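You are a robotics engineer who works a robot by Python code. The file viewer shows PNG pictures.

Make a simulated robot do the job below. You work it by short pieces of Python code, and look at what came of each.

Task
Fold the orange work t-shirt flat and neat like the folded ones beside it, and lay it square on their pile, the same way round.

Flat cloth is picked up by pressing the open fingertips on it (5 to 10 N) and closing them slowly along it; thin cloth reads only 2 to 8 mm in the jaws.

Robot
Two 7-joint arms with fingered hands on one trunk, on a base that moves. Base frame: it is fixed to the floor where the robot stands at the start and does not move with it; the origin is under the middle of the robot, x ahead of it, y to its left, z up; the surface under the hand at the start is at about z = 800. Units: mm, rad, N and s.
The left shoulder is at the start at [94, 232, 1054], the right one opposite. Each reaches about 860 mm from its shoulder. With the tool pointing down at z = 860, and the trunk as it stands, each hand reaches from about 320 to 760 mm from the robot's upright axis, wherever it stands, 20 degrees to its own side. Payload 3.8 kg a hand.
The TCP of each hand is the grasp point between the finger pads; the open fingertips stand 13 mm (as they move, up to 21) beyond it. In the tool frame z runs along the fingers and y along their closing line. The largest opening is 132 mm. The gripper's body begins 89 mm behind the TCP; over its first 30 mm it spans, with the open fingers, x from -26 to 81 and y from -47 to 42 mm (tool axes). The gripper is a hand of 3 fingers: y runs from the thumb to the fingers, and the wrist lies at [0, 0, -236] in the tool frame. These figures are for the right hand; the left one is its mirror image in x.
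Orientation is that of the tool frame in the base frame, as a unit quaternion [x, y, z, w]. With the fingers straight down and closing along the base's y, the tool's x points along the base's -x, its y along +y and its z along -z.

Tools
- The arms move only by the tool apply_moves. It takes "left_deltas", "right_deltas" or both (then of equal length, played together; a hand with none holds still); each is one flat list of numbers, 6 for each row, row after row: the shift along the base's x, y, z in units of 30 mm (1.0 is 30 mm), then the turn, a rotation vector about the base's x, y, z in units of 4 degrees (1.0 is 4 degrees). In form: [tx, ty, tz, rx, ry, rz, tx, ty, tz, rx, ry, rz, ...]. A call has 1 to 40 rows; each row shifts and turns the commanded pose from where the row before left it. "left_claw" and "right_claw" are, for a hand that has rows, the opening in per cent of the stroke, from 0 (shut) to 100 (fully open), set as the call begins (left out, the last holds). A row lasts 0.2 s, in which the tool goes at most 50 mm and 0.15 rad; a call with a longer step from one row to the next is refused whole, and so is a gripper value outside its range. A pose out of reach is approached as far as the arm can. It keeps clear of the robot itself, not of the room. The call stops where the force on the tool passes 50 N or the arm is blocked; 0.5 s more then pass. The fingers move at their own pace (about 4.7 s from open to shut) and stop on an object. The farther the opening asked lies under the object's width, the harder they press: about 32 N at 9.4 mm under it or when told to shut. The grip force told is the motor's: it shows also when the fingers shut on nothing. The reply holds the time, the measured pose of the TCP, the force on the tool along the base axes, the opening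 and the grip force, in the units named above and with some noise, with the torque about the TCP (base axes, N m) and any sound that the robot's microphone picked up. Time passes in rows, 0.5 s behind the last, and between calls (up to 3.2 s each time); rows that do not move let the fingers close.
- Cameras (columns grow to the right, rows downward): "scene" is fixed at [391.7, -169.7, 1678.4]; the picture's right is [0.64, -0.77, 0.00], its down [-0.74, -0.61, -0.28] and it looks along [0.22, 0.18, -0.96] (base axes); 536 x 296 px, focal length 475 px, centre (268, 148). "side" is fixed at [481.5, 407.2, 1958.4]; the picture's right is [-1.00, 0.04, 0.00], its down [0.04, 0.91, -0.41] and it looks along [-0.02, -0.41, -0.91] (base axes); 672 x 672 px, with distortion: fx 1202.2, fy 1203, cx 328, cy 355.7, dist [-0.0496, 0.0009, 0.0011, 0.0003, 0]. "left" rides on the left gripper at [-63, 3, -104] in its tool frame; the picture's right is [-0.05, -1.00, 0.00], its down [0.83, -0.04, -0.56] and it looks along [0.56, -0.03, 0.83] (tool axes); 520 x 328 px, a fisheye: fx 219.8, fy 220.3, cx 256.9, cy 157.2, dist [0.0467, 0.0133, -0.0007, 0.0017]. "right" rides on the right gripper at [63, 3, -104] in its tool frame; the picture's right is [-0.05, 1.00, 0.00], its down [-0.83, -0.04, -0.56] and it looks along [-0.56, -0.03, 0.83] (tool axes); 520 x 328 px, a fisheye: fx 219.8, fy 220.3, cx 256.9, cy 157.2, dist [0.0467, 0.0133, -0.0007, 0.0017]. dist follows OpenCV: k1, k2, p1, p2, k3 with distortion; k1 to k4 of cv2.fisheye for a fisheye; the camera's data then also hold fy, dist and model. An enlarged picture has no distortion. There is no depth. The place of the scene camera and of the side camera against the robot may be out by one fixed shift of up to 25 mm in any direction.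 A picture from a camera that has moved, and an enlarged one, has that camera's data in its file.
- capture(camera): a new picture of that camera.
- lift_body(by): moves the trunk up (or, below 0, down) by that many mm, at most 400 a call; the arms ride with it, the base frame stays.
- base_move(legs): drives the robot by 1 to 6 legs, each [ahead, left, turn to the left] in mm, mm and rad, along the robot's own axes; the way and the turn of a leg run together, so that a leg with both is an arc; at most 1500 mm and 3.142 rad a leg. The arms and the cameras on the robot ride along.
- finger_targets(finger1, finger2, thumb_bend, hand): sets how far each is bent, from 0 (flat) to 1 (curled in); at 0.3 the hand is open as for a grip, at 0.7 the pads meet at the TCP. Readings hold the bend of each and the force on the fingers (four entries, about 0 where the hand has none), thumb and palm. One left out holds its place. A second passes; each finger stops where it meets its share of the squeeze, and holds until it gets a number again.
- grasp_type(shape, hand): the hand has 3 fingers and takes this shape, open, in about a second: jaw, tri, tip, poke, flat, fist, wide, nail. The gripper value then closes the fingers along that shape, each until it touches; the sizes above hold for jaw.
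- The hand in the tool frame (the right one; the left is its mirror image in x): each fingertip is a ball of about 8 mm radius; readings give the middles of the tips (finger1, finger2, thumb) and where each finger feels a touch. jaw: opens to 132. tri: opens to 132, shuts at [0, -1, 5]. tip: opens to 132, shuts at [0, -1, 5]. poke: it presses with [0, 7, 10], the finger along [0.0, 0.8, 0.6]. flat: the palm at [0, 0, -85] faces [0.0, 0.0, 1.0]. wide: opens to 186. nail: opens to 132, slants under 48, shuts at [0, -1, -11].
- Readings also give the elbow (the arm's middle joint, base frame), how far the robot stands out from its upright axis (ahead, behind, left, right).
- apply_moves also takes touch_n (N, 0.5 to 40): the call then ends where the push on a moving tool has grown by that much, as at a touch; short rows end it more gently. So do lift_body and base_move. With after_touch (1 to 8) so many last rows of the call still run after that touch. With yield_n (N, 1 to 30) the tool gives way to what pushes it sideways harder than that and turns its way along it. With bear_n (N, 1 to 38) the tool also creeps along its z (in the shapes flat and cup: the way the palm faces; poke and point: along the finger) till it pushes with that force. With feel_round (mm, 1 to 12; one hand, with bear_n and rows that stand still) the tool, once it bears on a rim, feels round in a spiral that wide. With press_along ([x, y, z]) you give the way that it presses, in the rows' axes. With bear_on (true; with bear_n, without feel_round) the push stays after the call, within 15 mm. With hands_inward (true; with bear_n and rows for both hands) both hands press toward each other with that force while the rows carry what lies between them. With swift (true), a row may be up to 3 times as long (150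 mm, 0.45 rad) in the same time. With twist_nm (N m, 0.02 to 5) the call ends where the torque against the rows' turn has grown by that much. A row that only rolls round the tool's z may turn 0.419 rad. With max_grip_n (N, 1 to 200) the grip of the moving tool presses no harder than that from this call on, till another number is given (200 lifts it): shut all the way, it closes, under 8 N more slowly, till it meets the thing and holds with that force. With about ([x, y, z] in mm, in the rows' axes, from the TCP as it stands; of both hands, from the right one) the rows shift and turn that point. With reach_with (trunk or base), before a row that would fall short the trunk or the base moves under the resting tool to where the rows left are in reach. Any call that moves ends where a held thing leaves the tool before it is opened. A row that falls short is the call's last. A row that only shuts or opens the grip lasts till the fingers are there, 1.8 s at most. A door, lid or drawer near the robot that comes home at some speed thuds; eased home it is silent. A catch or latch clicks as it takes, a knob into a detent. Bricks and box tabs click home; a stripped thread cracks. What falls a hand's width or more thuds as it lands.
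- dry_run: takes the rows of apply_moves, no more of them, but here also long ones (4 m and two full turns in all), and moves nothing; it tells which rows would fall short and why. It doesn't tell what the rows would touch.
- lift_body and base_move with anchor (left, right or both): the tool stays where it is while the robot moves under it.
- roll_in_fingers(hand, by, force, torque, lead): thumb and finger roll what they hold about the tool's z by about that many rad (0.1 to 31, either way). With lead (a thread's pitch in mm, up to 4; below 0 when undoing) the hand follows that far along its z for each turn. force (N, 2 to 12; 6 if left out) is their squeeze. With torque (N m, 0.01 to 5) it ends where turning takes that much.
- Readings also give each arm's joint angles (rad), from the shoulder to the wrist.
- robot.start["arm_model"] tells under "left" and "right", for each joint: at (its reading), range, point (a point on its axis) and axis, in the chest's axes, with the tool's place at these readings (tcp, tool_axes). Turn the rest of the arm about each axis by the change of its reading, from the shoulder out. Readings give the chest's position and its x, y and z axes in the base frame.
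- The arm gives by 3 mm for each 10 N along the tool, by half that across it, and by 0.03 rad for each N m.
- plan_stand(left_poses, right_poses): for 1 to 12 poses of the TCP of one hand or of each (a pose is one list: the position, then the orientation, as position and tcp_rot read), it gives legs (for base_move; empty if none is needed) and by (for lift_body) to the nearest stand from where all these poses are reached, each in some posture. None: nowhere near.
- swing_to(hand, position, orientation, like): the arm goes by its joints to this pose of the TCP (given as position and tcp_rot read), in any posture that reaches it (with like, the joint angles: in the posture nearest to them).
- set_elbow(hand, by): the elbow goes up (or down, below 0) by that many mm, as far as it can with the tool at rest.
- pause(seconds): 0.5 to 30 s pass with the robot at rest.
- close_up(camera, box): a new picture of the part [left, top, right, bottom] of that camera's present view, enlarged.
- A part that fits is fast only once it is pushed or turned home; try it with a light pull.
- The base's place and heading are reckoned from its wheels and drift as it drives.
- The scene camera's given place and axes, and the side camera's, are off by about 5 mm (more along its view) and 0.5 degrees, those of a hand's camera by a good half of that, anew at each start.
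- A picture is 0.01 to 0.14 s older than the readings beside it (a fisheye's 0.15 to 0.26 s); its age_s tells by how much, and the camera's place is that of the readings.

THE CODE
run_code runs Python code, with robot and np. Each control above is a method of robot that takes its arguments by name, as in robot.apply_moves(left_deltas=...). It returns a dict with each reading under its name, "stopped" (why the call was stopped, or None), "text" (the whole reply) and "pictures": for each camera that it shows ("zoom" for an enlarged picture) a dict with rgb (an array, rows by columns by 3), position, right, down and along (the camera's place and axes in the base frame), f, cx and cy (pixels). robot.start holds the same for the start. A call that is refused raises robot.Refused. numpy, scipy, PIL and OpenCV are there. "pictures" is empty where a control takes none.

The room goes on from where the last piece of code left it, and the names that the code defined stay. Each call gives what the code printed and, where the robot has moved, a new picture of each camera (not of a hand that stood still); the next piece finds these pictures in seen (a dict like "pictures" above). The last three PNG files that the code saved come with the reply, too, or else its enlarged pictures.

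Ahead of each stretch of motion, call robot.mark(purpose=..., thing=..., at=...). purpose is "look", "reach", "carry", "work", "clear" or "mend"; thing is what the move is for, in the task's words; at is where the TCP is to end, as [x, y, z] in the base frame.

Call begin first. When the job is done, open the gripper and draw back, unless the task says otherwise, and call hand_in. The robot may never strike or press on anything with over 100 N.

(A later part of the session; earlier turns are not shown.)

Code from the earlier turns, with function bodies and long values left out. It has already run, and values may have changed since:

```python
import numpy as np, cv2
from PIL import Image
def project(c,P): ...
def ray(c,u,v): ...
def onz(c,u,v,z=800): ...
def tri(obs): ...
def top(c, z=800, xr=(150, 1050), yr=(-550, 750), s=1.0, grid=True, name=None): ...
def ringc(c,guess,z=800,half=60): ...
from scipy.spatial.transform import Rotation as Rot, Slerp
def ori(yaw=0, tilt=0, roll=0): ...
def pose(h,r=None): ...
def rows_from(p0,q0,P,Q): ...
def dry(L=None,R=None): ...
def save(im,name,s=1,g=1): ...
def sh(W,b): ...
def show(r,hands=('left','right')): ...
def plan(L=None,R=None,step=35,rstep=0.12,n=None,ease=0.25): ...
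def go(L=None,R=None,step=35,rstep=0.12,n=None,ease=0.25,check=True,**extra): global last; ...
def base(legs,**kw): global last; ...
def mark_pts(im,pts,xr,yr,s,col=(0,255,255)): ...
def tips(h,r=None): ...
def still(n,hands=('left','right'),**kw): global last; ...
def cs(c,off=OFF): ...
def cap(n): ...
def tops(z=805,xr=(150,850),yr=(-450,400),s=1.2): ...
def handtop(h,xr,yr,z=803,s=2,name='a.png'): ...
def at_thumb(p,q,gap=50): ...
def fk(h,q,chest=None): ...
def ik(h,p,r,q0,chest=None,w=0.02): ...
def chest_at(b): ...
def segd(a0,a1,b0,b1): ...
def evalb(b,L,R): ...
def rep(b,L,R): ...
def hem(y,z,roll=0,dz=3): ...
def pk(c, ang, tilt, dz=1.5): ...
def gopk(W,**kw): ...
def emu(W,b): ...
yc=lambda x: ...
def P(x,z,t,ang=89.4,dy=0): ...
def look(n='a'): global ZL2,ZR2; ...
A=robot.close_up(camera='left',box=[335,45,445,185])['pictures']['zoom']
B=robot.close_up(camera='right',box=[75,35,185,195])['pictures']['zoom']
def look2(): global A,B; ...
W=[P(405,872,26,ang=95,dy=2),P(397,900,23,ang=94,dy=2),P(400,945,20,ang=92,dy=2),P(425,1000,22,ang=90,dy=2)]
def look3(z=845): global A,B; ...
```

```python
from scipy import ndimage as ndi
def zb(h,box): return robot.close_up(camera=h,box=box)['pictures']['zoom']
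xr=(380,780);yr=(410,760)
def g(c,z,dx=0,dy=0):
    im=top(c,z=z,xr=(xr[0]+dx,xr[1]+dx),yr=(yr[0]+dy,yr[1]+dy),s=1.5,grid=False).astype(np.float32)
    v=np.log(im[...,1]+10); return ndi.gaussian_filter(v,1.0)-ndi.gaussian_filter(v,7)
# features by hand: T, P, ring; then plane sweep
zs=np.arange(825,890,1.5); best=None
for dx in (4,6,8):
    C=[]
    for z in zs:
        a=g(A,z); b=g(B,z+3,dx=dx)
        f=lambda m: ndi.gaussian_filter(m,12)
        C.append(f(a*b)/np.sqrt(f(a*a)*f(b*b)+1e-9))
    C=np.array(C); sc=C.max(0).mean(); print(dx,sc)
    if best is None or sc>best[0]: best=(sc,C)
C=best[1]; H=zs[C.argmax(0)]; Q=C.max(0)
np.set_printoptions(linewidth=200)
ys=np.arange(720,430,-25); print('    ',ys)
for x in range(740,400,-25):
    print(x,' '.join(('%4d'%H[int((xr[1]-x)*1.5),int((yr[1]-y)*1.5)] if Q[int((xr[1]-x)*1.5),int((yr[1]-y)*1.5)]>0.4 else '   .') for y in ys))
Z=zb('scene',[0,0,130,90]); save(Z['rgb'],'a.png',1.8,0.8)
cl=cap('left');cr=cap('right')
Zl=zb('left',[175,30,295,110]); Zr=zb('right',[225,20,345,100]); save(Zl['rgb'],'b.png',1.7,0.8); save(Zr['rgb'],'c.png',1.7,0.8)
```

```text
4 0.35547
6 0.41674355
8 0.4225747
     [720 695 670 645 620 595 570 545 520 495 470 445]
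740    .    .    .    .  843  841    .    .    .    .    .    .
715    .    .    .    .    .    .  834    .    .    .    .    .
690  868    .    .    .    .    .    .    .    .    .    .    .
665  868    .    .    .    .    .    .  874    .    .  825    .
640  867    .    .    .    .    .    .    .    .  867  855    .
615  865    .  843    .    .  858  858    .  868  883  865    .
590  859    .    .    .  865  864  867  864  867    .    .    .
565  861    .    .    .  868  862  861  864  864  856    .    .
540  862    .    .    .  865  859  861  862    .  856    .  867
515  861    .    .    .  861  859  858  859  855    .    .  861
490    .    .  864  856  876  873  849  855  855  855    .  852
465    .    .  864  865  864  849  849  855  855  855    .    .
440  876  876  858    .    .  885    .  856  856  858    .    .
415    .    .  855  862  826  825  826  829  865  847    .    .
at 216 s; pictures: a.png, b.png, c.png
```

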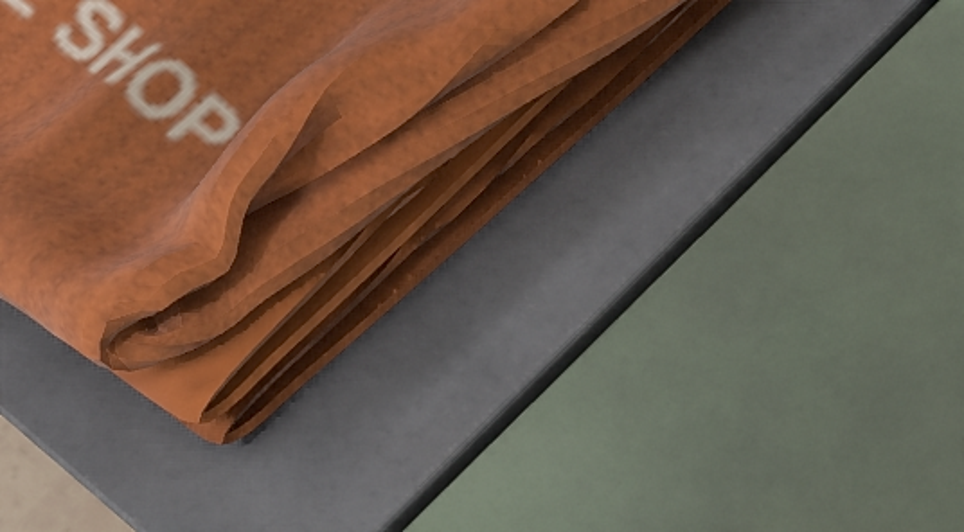

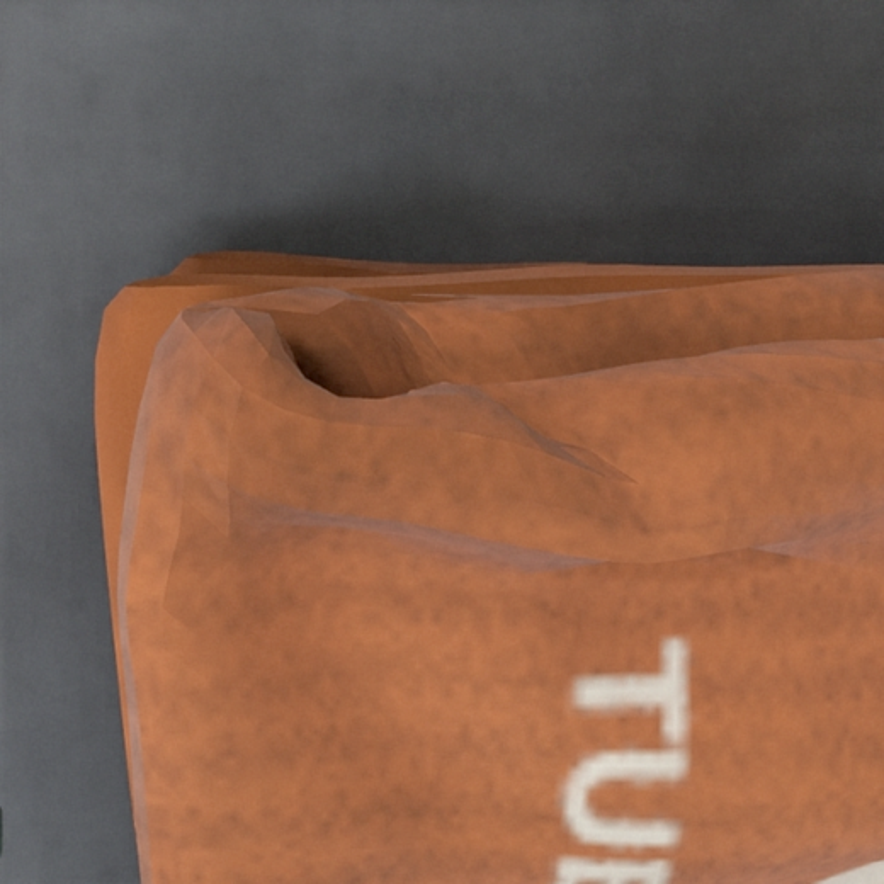

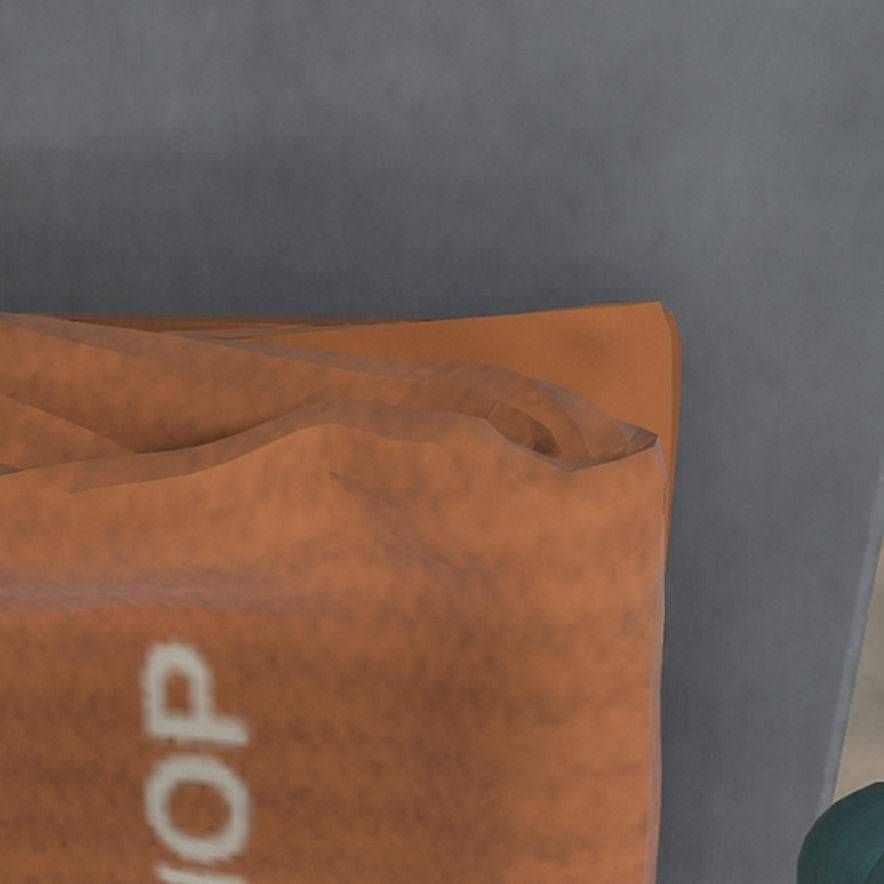

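```python
A0,B0=A,B
def q(t): return Rot.from_euler('z',90,degrees=True)*ori(0,0,-t)
Lp=[(np.array([458,684,925.]),q(5)),(np.array([464,685,892.]),q(0)),(np.array([464,690,868.]),q(0)),(np.array([464,693,857.]),q(0))]
Rp=[(np.array([466,492,928.]),q(5)),(np.array([474,490,893.]),q(0)),(np.array([474,483,870.]),q(0)),(np.array([474,478,860.]),q(0))]
print(dry(Lp,Rp))
```

```text
every row is in reach
left fingertips at the last pose, as now bent (base frame): [[406.0, 705.0, 851.0], [407.0, 681.0, 851.0], [521.0, 693.0, 853.0]]
right fingertips at the last pose, as now bent (base frame): [[417.0, 466.0, 854.0], [417.0, 490.0, 854.0], [532.0, 478.0, 855.0]]
at 216 s; pictures: scene, side
```

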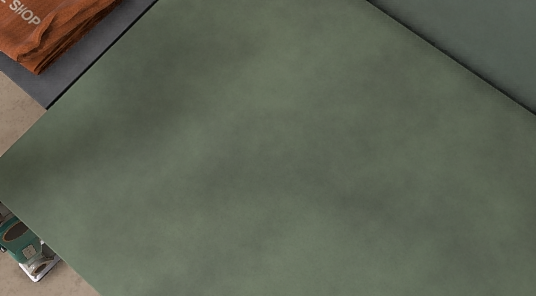

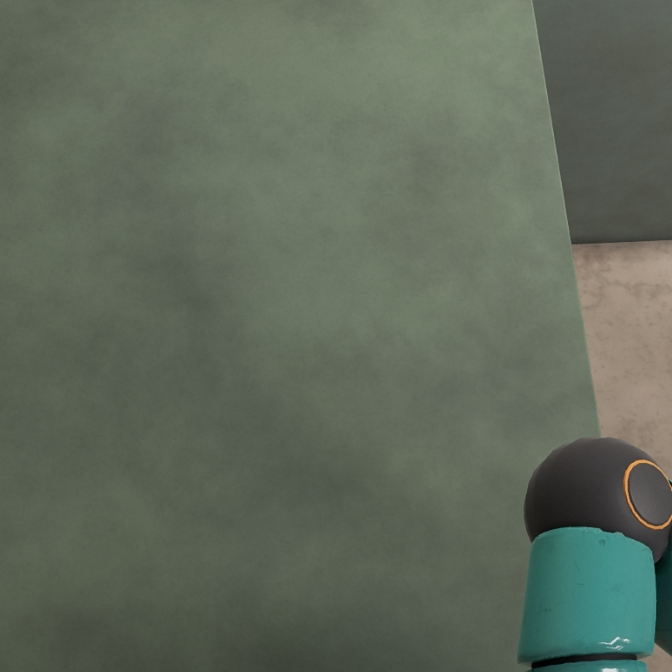

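```python
robot.mark(purpose='work',thing='orange work t-shirt',at=[464,693,857])
Lp[1]=(np.array([464,685,898.]),q(0)); Rp[1]=(np.array([474,490,899.]),q(0))
go(Lp[:2],Rp[:2],n=8,left_claw=36,right_claw=36)
go(Lp[2:],Rp[2:],step=8)
print(tips('left').round(),tips('right').round())
Image.fromarray(np.vstack([cap('left')['rgb'],cap('right')['rgb']])).resize((1040,1312),Image.BICUBIC).save('c.png')
Z=zb('scene',[0,0,130,90]); save(Z['rgb'],'a.png',1.8,0.8)
```

```text
t 218.3 stopped None base [-8.3, 589.3, -0.0]
left [463.7, 684.7, 897.2] z [ 0. -0. -1.] y [-1.   -0.01  0.  ] F [0.1, 0.4, 0.1] gap 46.7 grip 0.0 ff [0.0, 0.0, 0.0, 0.1, 0.0, 0.1] elbow [368.0, 969.0, 1125.9]
right [474.0, 489.5, 898.5] z [ 0.01  0.   -1.  ] y [-1.   -0.   -0.01] F [-0.1, 0.2, 0.3] gap 47.0 grip 0.0 ff [0.1, 0.0, 0.0, 0.0, 0.0, 0.0] elbow [359.0, 212.9, 1153.0]
t 220.1 stopped None base [-8.2, 589.3, -0.0]
left [464.0, 691.7, 860.8] z [ 0.   -0.01 -1.  ] y [-1.  0. -0.] F [-0.4, -2.7, 8.1] gap 47.7 grip 0.2 ff [0.1, 0.0, 0.0, 0.0, 0.1, 0.0] elbow [368.1, 975.9, 1106.9]
right [474.0, 480.1, 863.9] z [ 0.01  0.   -1.  ] y [-1.   -0.   -0.01] F [1.1, 3.5, 7.8] gap 47.4 grip 0.1 ff [0.0, 0.0, 0.0, 0.1, 0.0, 0.0] elbow [358.9, 206.1, 1140.9]
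[[433. 703. 856.]
 [433. 680. 856.]
 [497. 692. 857.]] [[443. 468. 859.]
 [443. 492. 859.]
 [507. 481. 860.]]
at 221 s; pictures: scene, right, left, side, c.png, a.png
```

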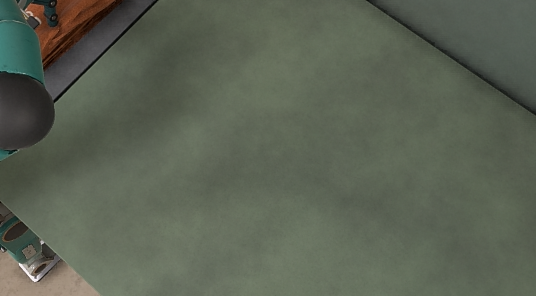

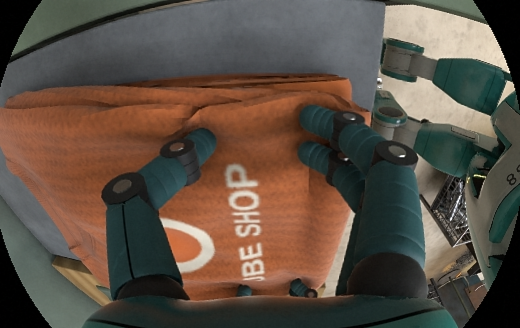

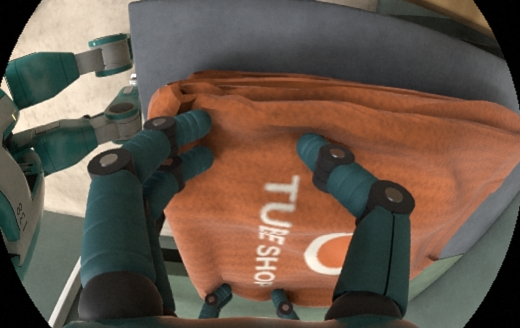

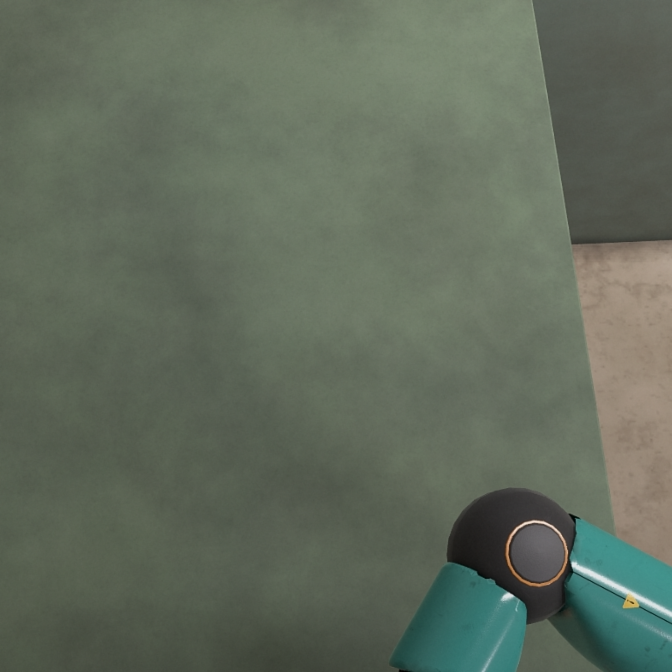

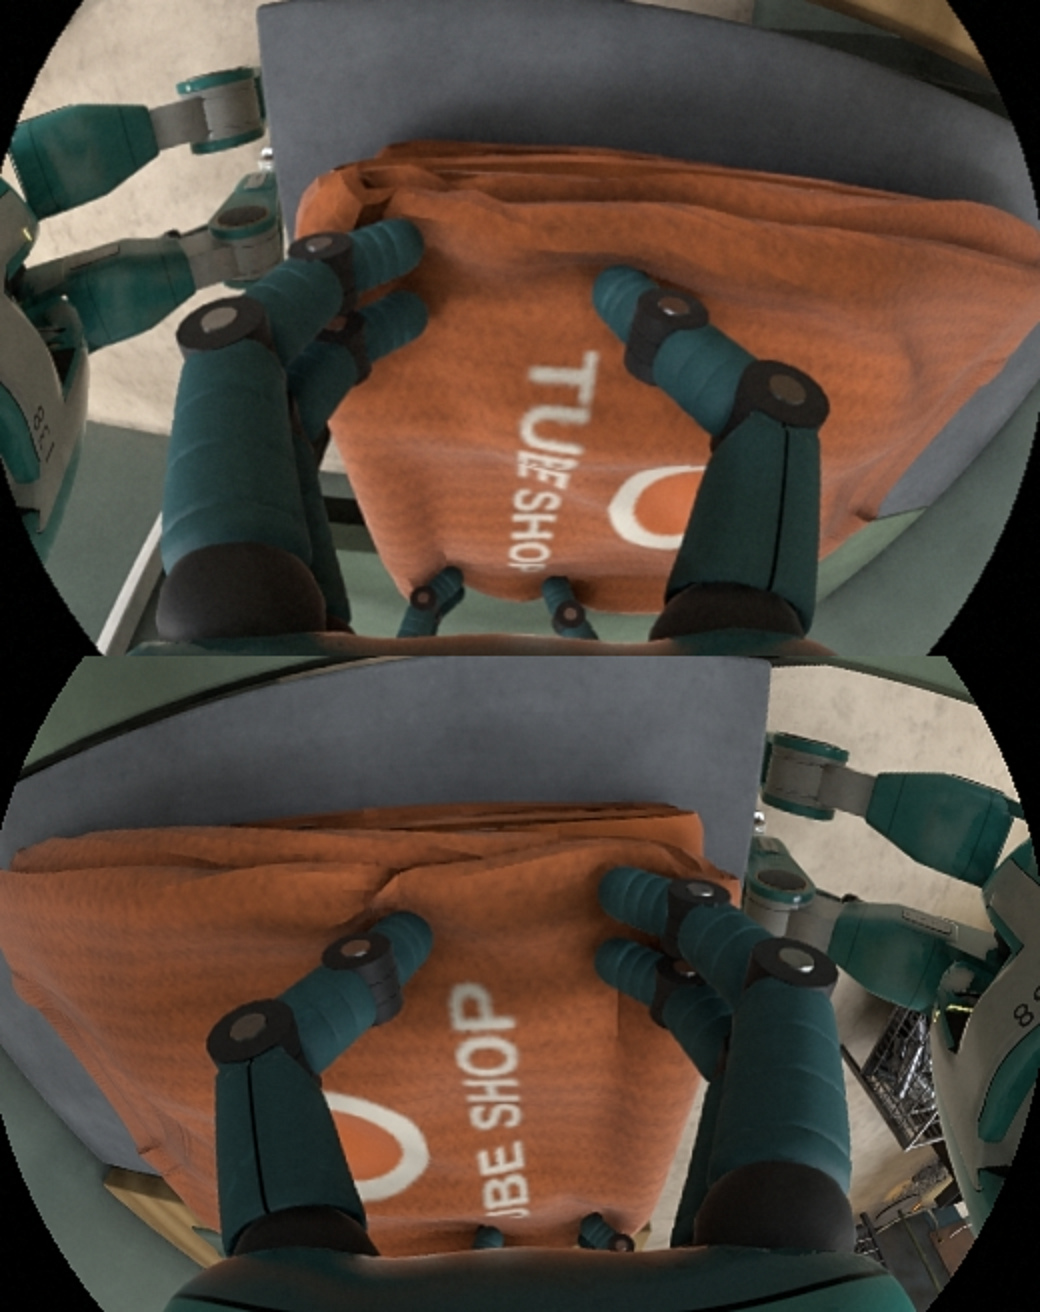

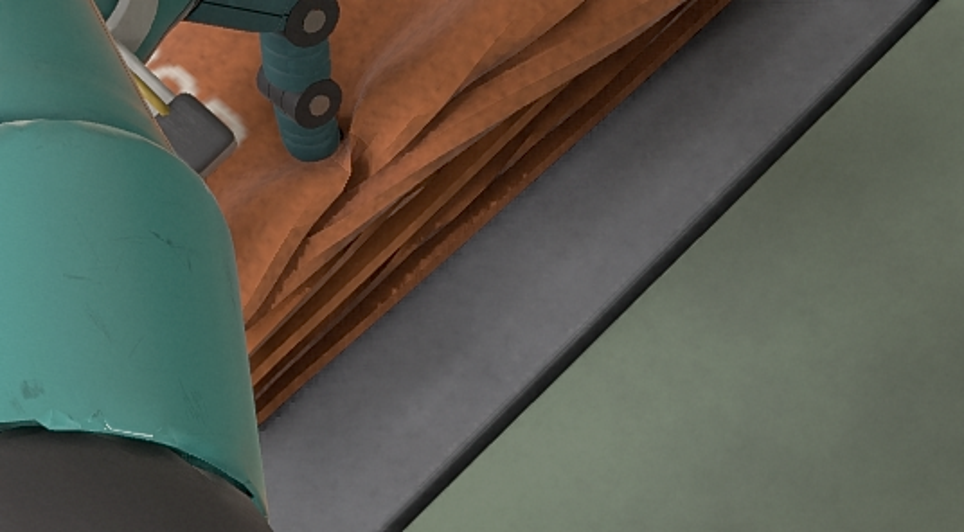

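```python
w=P(425,1000,22,ang=90,dy=2)
robot.mark(purpose='clear',thing='orange work t-shirt',at=[float(v) for v in w[0][0]])
go([(np.array([464,694,875.]),q(0)),(np.array([463,694,900.]),q(0))],[(np.array([474,477,878.]),q(0)),(np.array([473,477,902.]),q(0))],step=14)
go([w[0]],[w[1]],step=22,left_claw=100,right_claw=100)
look3()
```

```text
t 222.0 stopped None base [-8.3, 589.3, -0.0]
left [462.7, 695.4, 896.6] z [ 0.  0. -1.] y [-1.  0. -0.] F [0.1, -0.2, -0.3] gap 47.0 grip 0.0 ff [0.1, 0.1, 0.0, 0.0, 0.1, 0.0] elbow [363.1, 976.0, 1128.8]
right [472.6, 475.1, 899.1] z [-0.01 -0.01 -1.  ] y [-1.    0.    0.01] F [-0.1, 0.3, 0.3] gap 46.4 grip 0.0 ff [0.0, 0.1, 0.0, 0.0, 0.1, 0.0] elbow [353.0, 204.1, 1154.9]
t 223.9 stopped None base [-8.2, 589.3, -0.0]
left [425.1, 682.8, 999.1] z [ 0.37  0.01 -0.93] y [-0.93 -0.   -0.37] F [-0.1, 0.5, -0.7] gap 130.9 grip 0.0 ff [0.0, 0.1, 0.1, 0.1, 0.0, 0.0] elbow [337.2, 979.0, 1191.1]
right [425.3, 496.2, 1000.6] z [ 0.37 -0.   -0.93] y [-0.93  0.   -0.37] F [-0.2, 0.0, 0.3] gap 131.8 grip 0.1 ff [0.1, 0.0, 0.1, 0.0, 0.1, 0.0] elbow [315.0, 198.1, 1221.1]
at 224 s; pictures: scene, right, left, side, b.png, c.png, a.png
```

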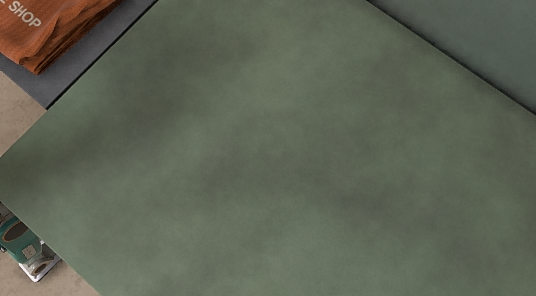

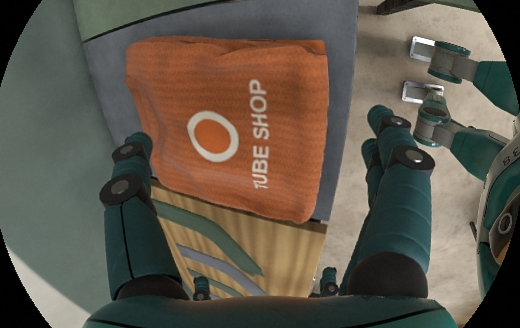

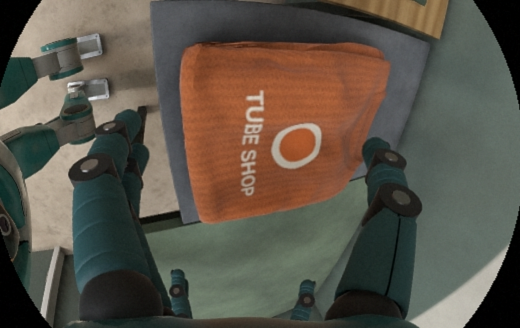

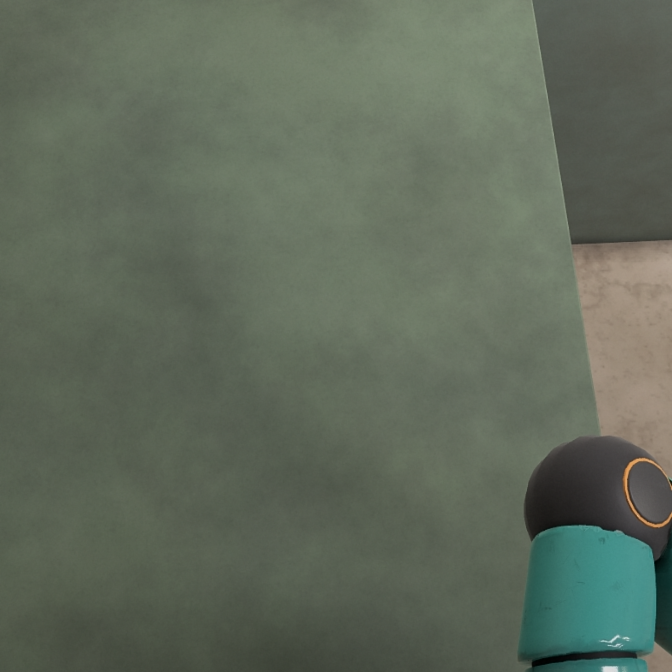

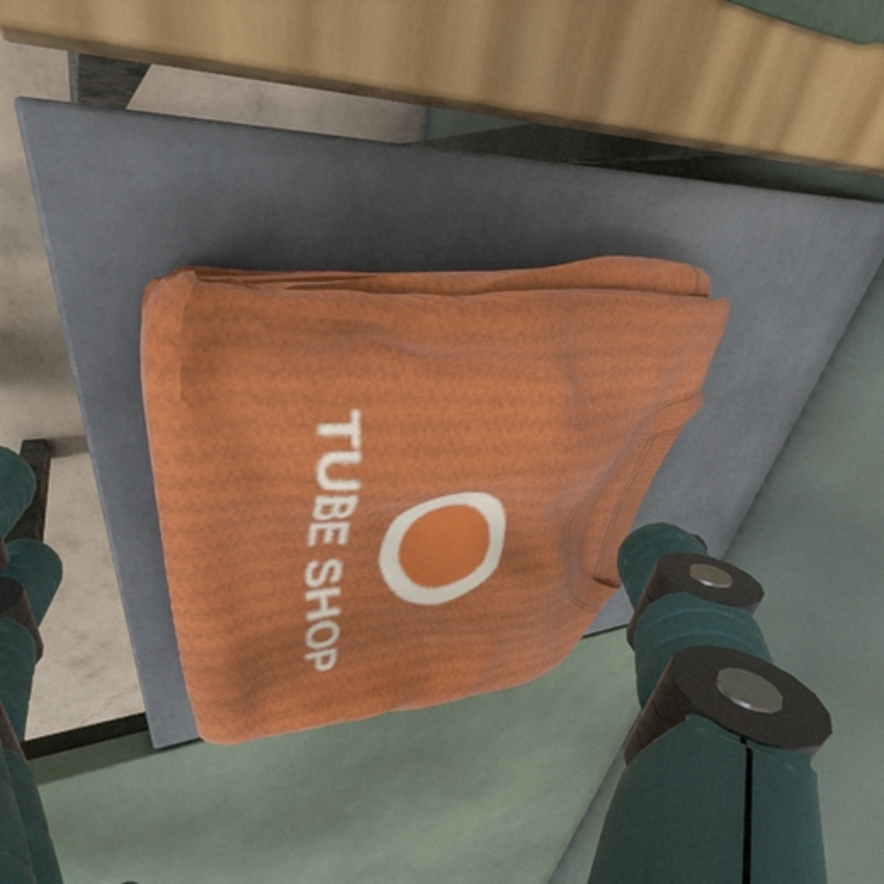

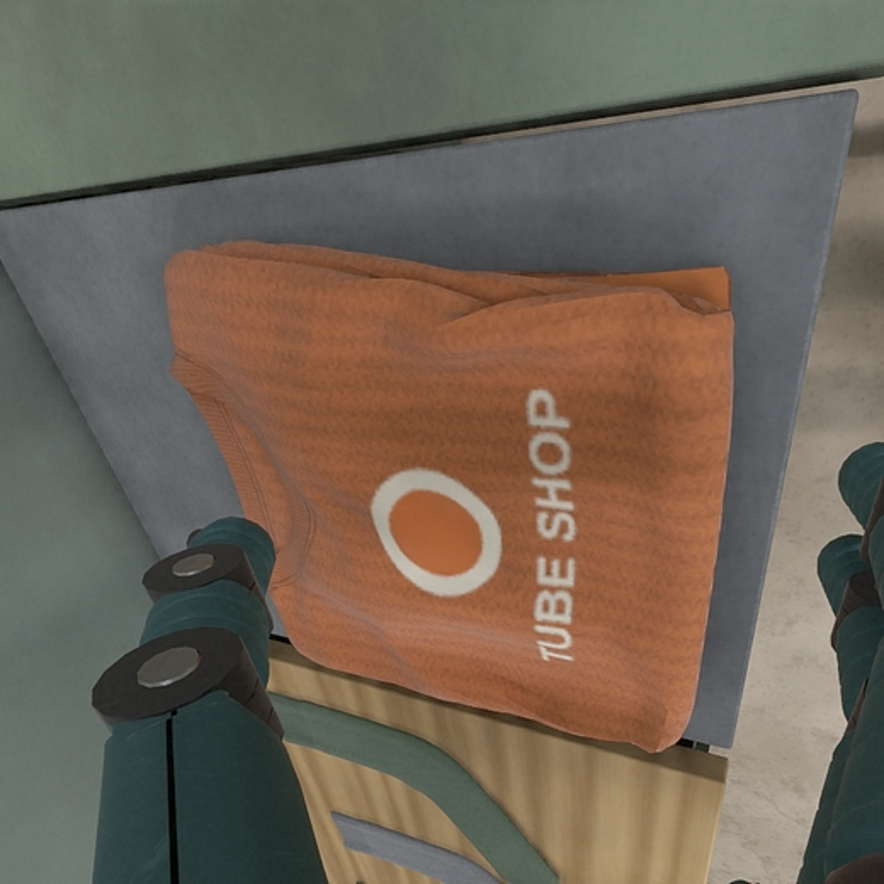

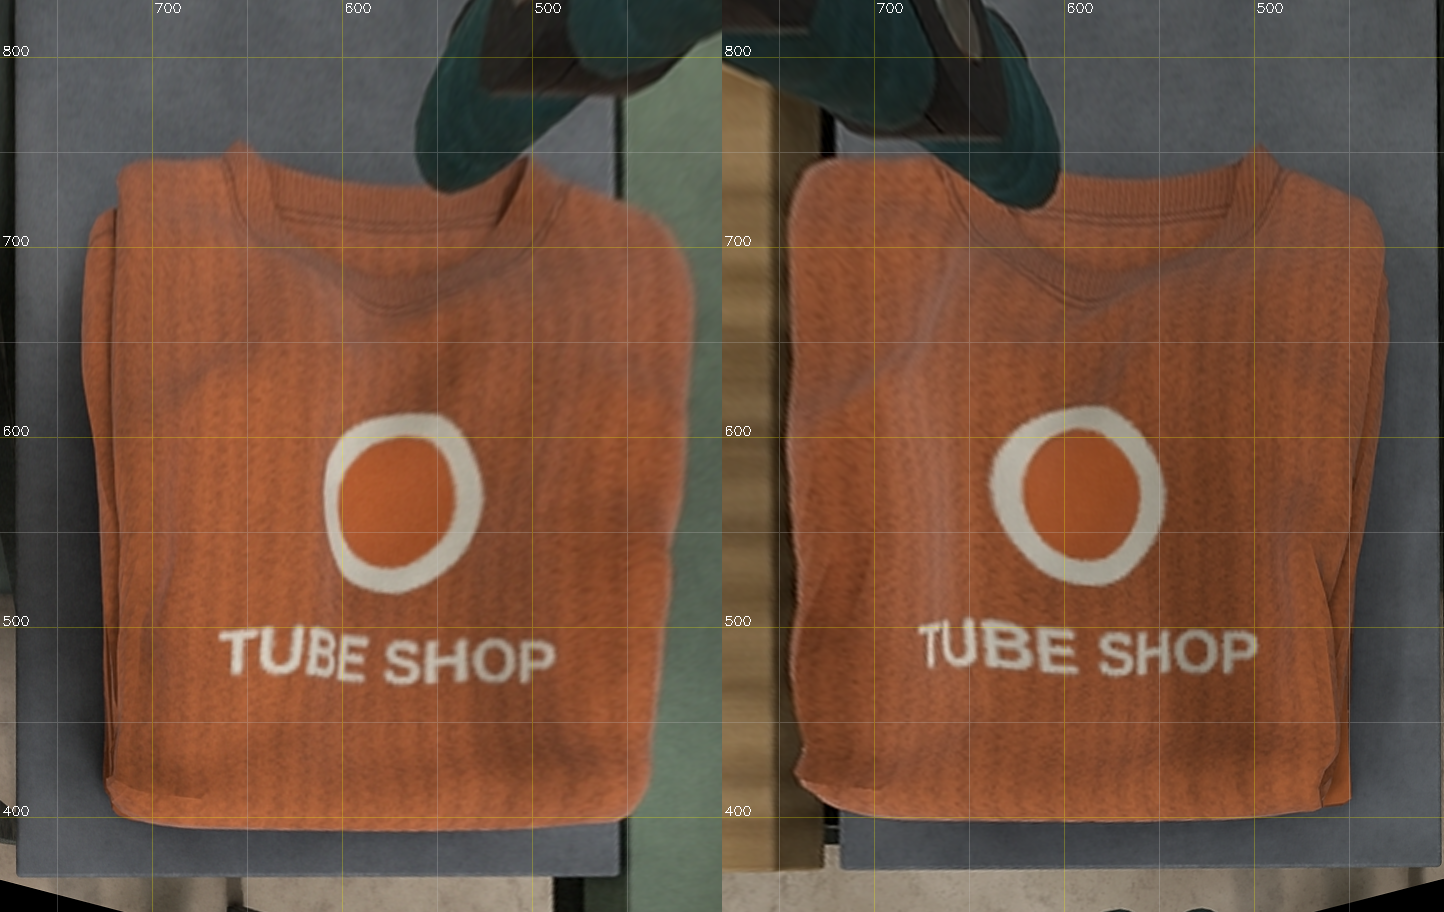

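```python
A1,B1=A,B
robot.pause(seconds=3)
look3(z=852)
xr=(380,780);yr=(410,760)
def gg(c,z): return top(c,z=z,xr=(450,660),yr=(470,690),s=2,grid=False)[...,2].astype(np.float32)
print('creep px',cv2.phaseCorrelate(gg(A1,855),gg(A,855)),cv2.phaseCorrelate(gg(B1,858),gg(B,858)))
C=[]
for z in zs:
    a=g(A,z); b=g(B,z+3,dx=5); f=lambda m: ndi.gaussian_filter(m,12)
    C.append(f(a*b)/np.sqrt(f(a*a)*f(b*b)+1e-9))
C=np.array(C); H=zs[C.argmax(0)]; Q=C.max(0); print('   ',ys)
for x in range(740,400,-25):
    print(x,' '.join(('%4d'%H[int((xr[1]-x)*1.5),int((yr[1]-y)*1.5)] if Q[int((xr[1]-x)*1.5),int((yr[1]-y)*1.5)]>0.5 else '   .') for y in ys))
Z=zb('scene',[0,0,130,90]); save(Z['rgb'],'b.png',1.8,0.8)
```

```text
creep px ((0.3323609798227096, 0.7755763991761739), 0.7424552801312733) ((1.5528285935982353, -1.148866484388634), 0.639282465569767)
    [720 695 670 645 620 595 570 545 520 495 470 445]
740    .    .    .    .    .    .    .    .    .    .    .    .
715    .    .    .    .    .    .    .    .  843    .    .    .
690    .    .    .    .    .    .  841  850    .    .    .    .
665  864    .  855    .    .    .    .    .    .    .    .    .
640  862    .    .    .    .    .    .    .    .  865  864    .
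615  861    .    .    .    .  862  861  867  865  865    .    .
590    .    .    .    .  862  861  865  864  864    .    .    .
565  856    .    .    .  865  861  862  861  861    .    .    .
540  856    .    .    .  864  856  856  858    .    .    .    .
515  855  888  853  832  858  855  853  856  853    .    .    .
490    .    .  855  829  864  852  849  852  853  853    .  861
465    .    .  855  843  861  849  847  852  853  853    .    .
440    .    .  853    .    .  850  850  853    .    .    .    .
415    .    .  861  859  858  855    .    .    .    .    .    .
at 227 s; pictures: scene, side, c.png, a.png, b.png
```

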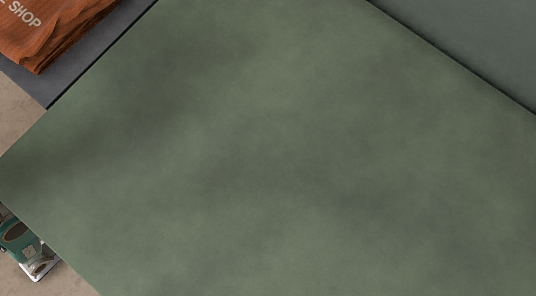

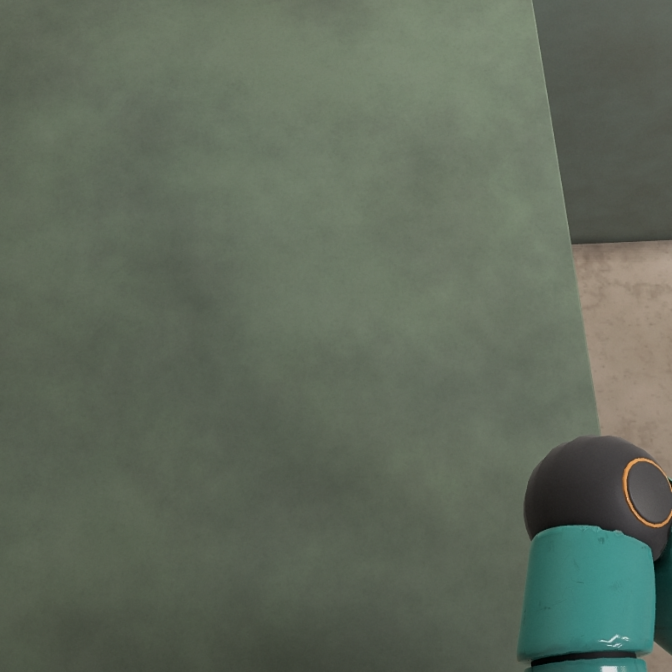

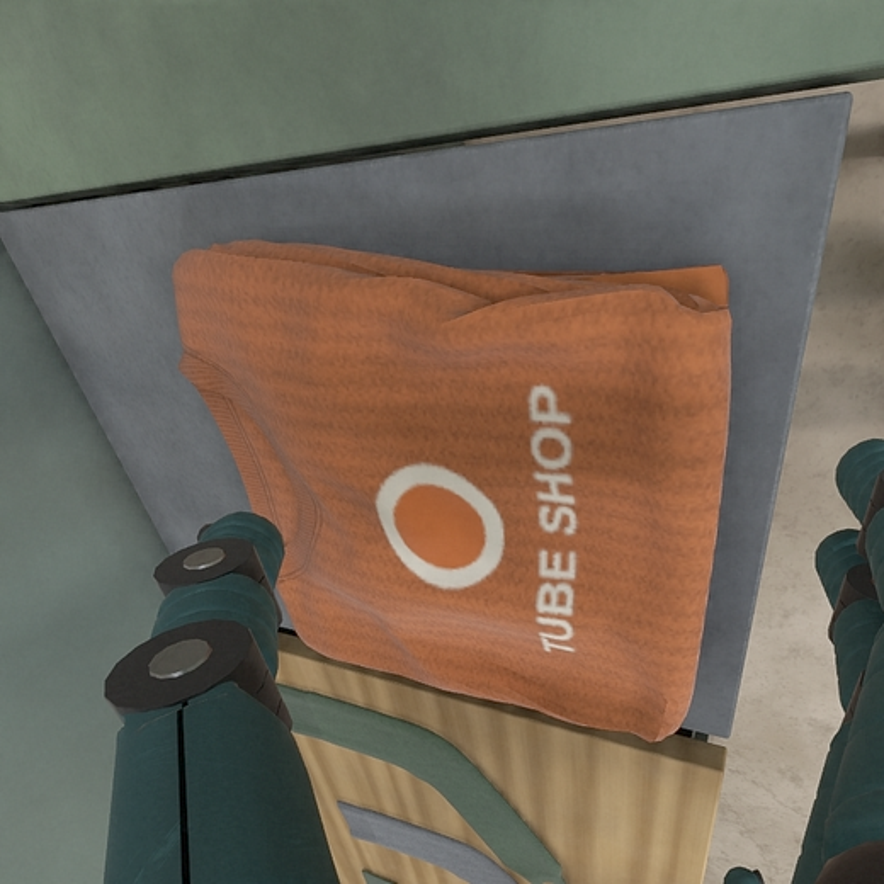

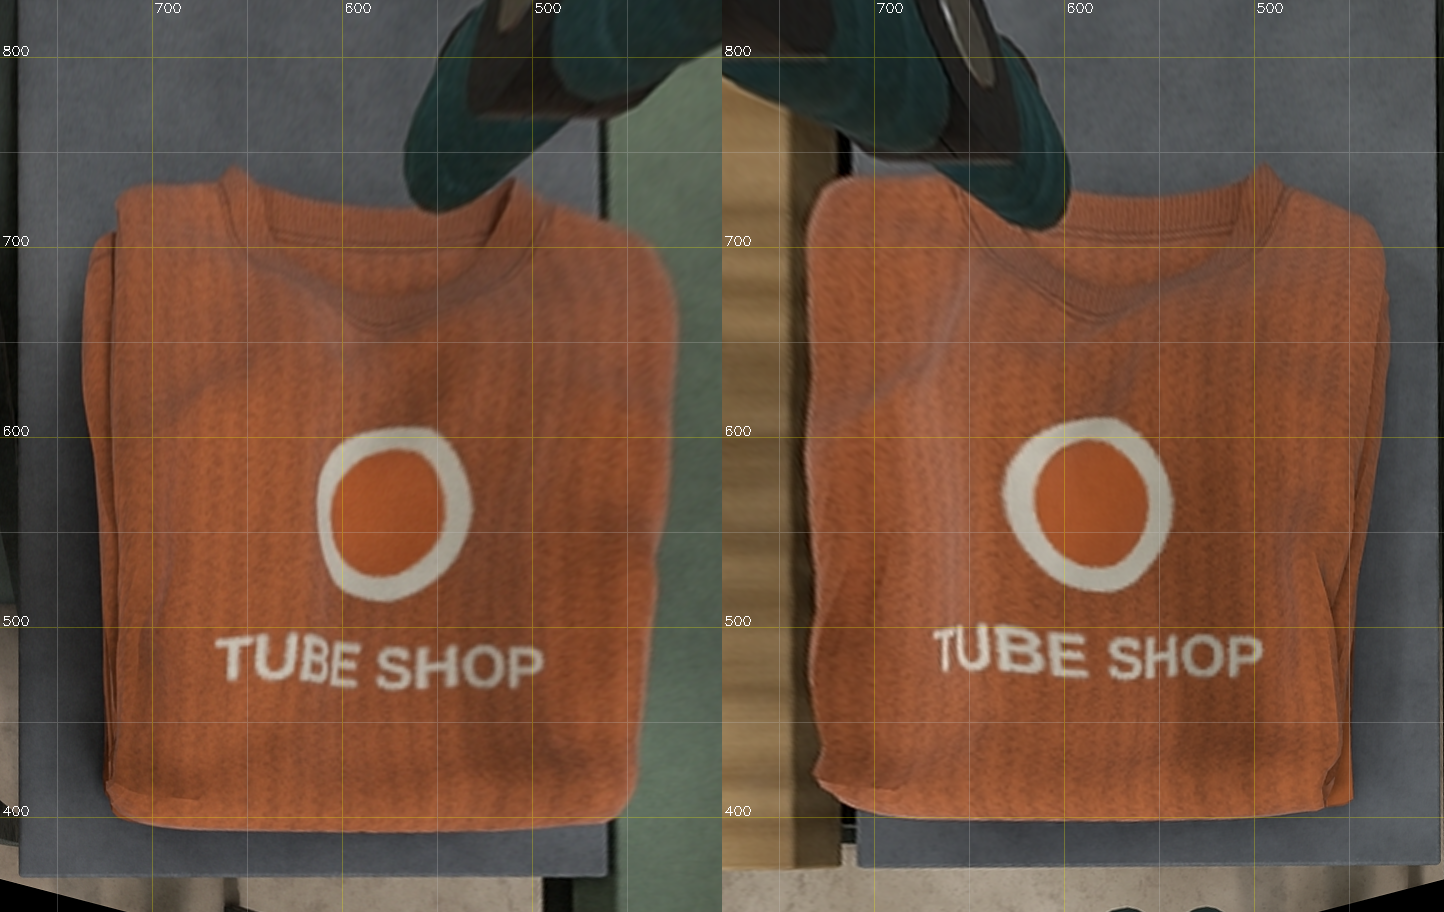

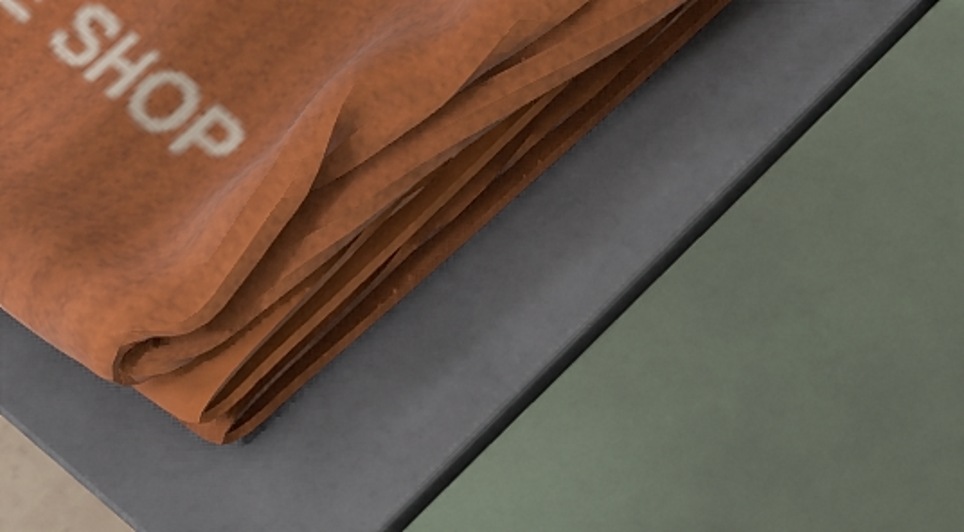

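Request:
hand_in()

```text
Handed in.
```

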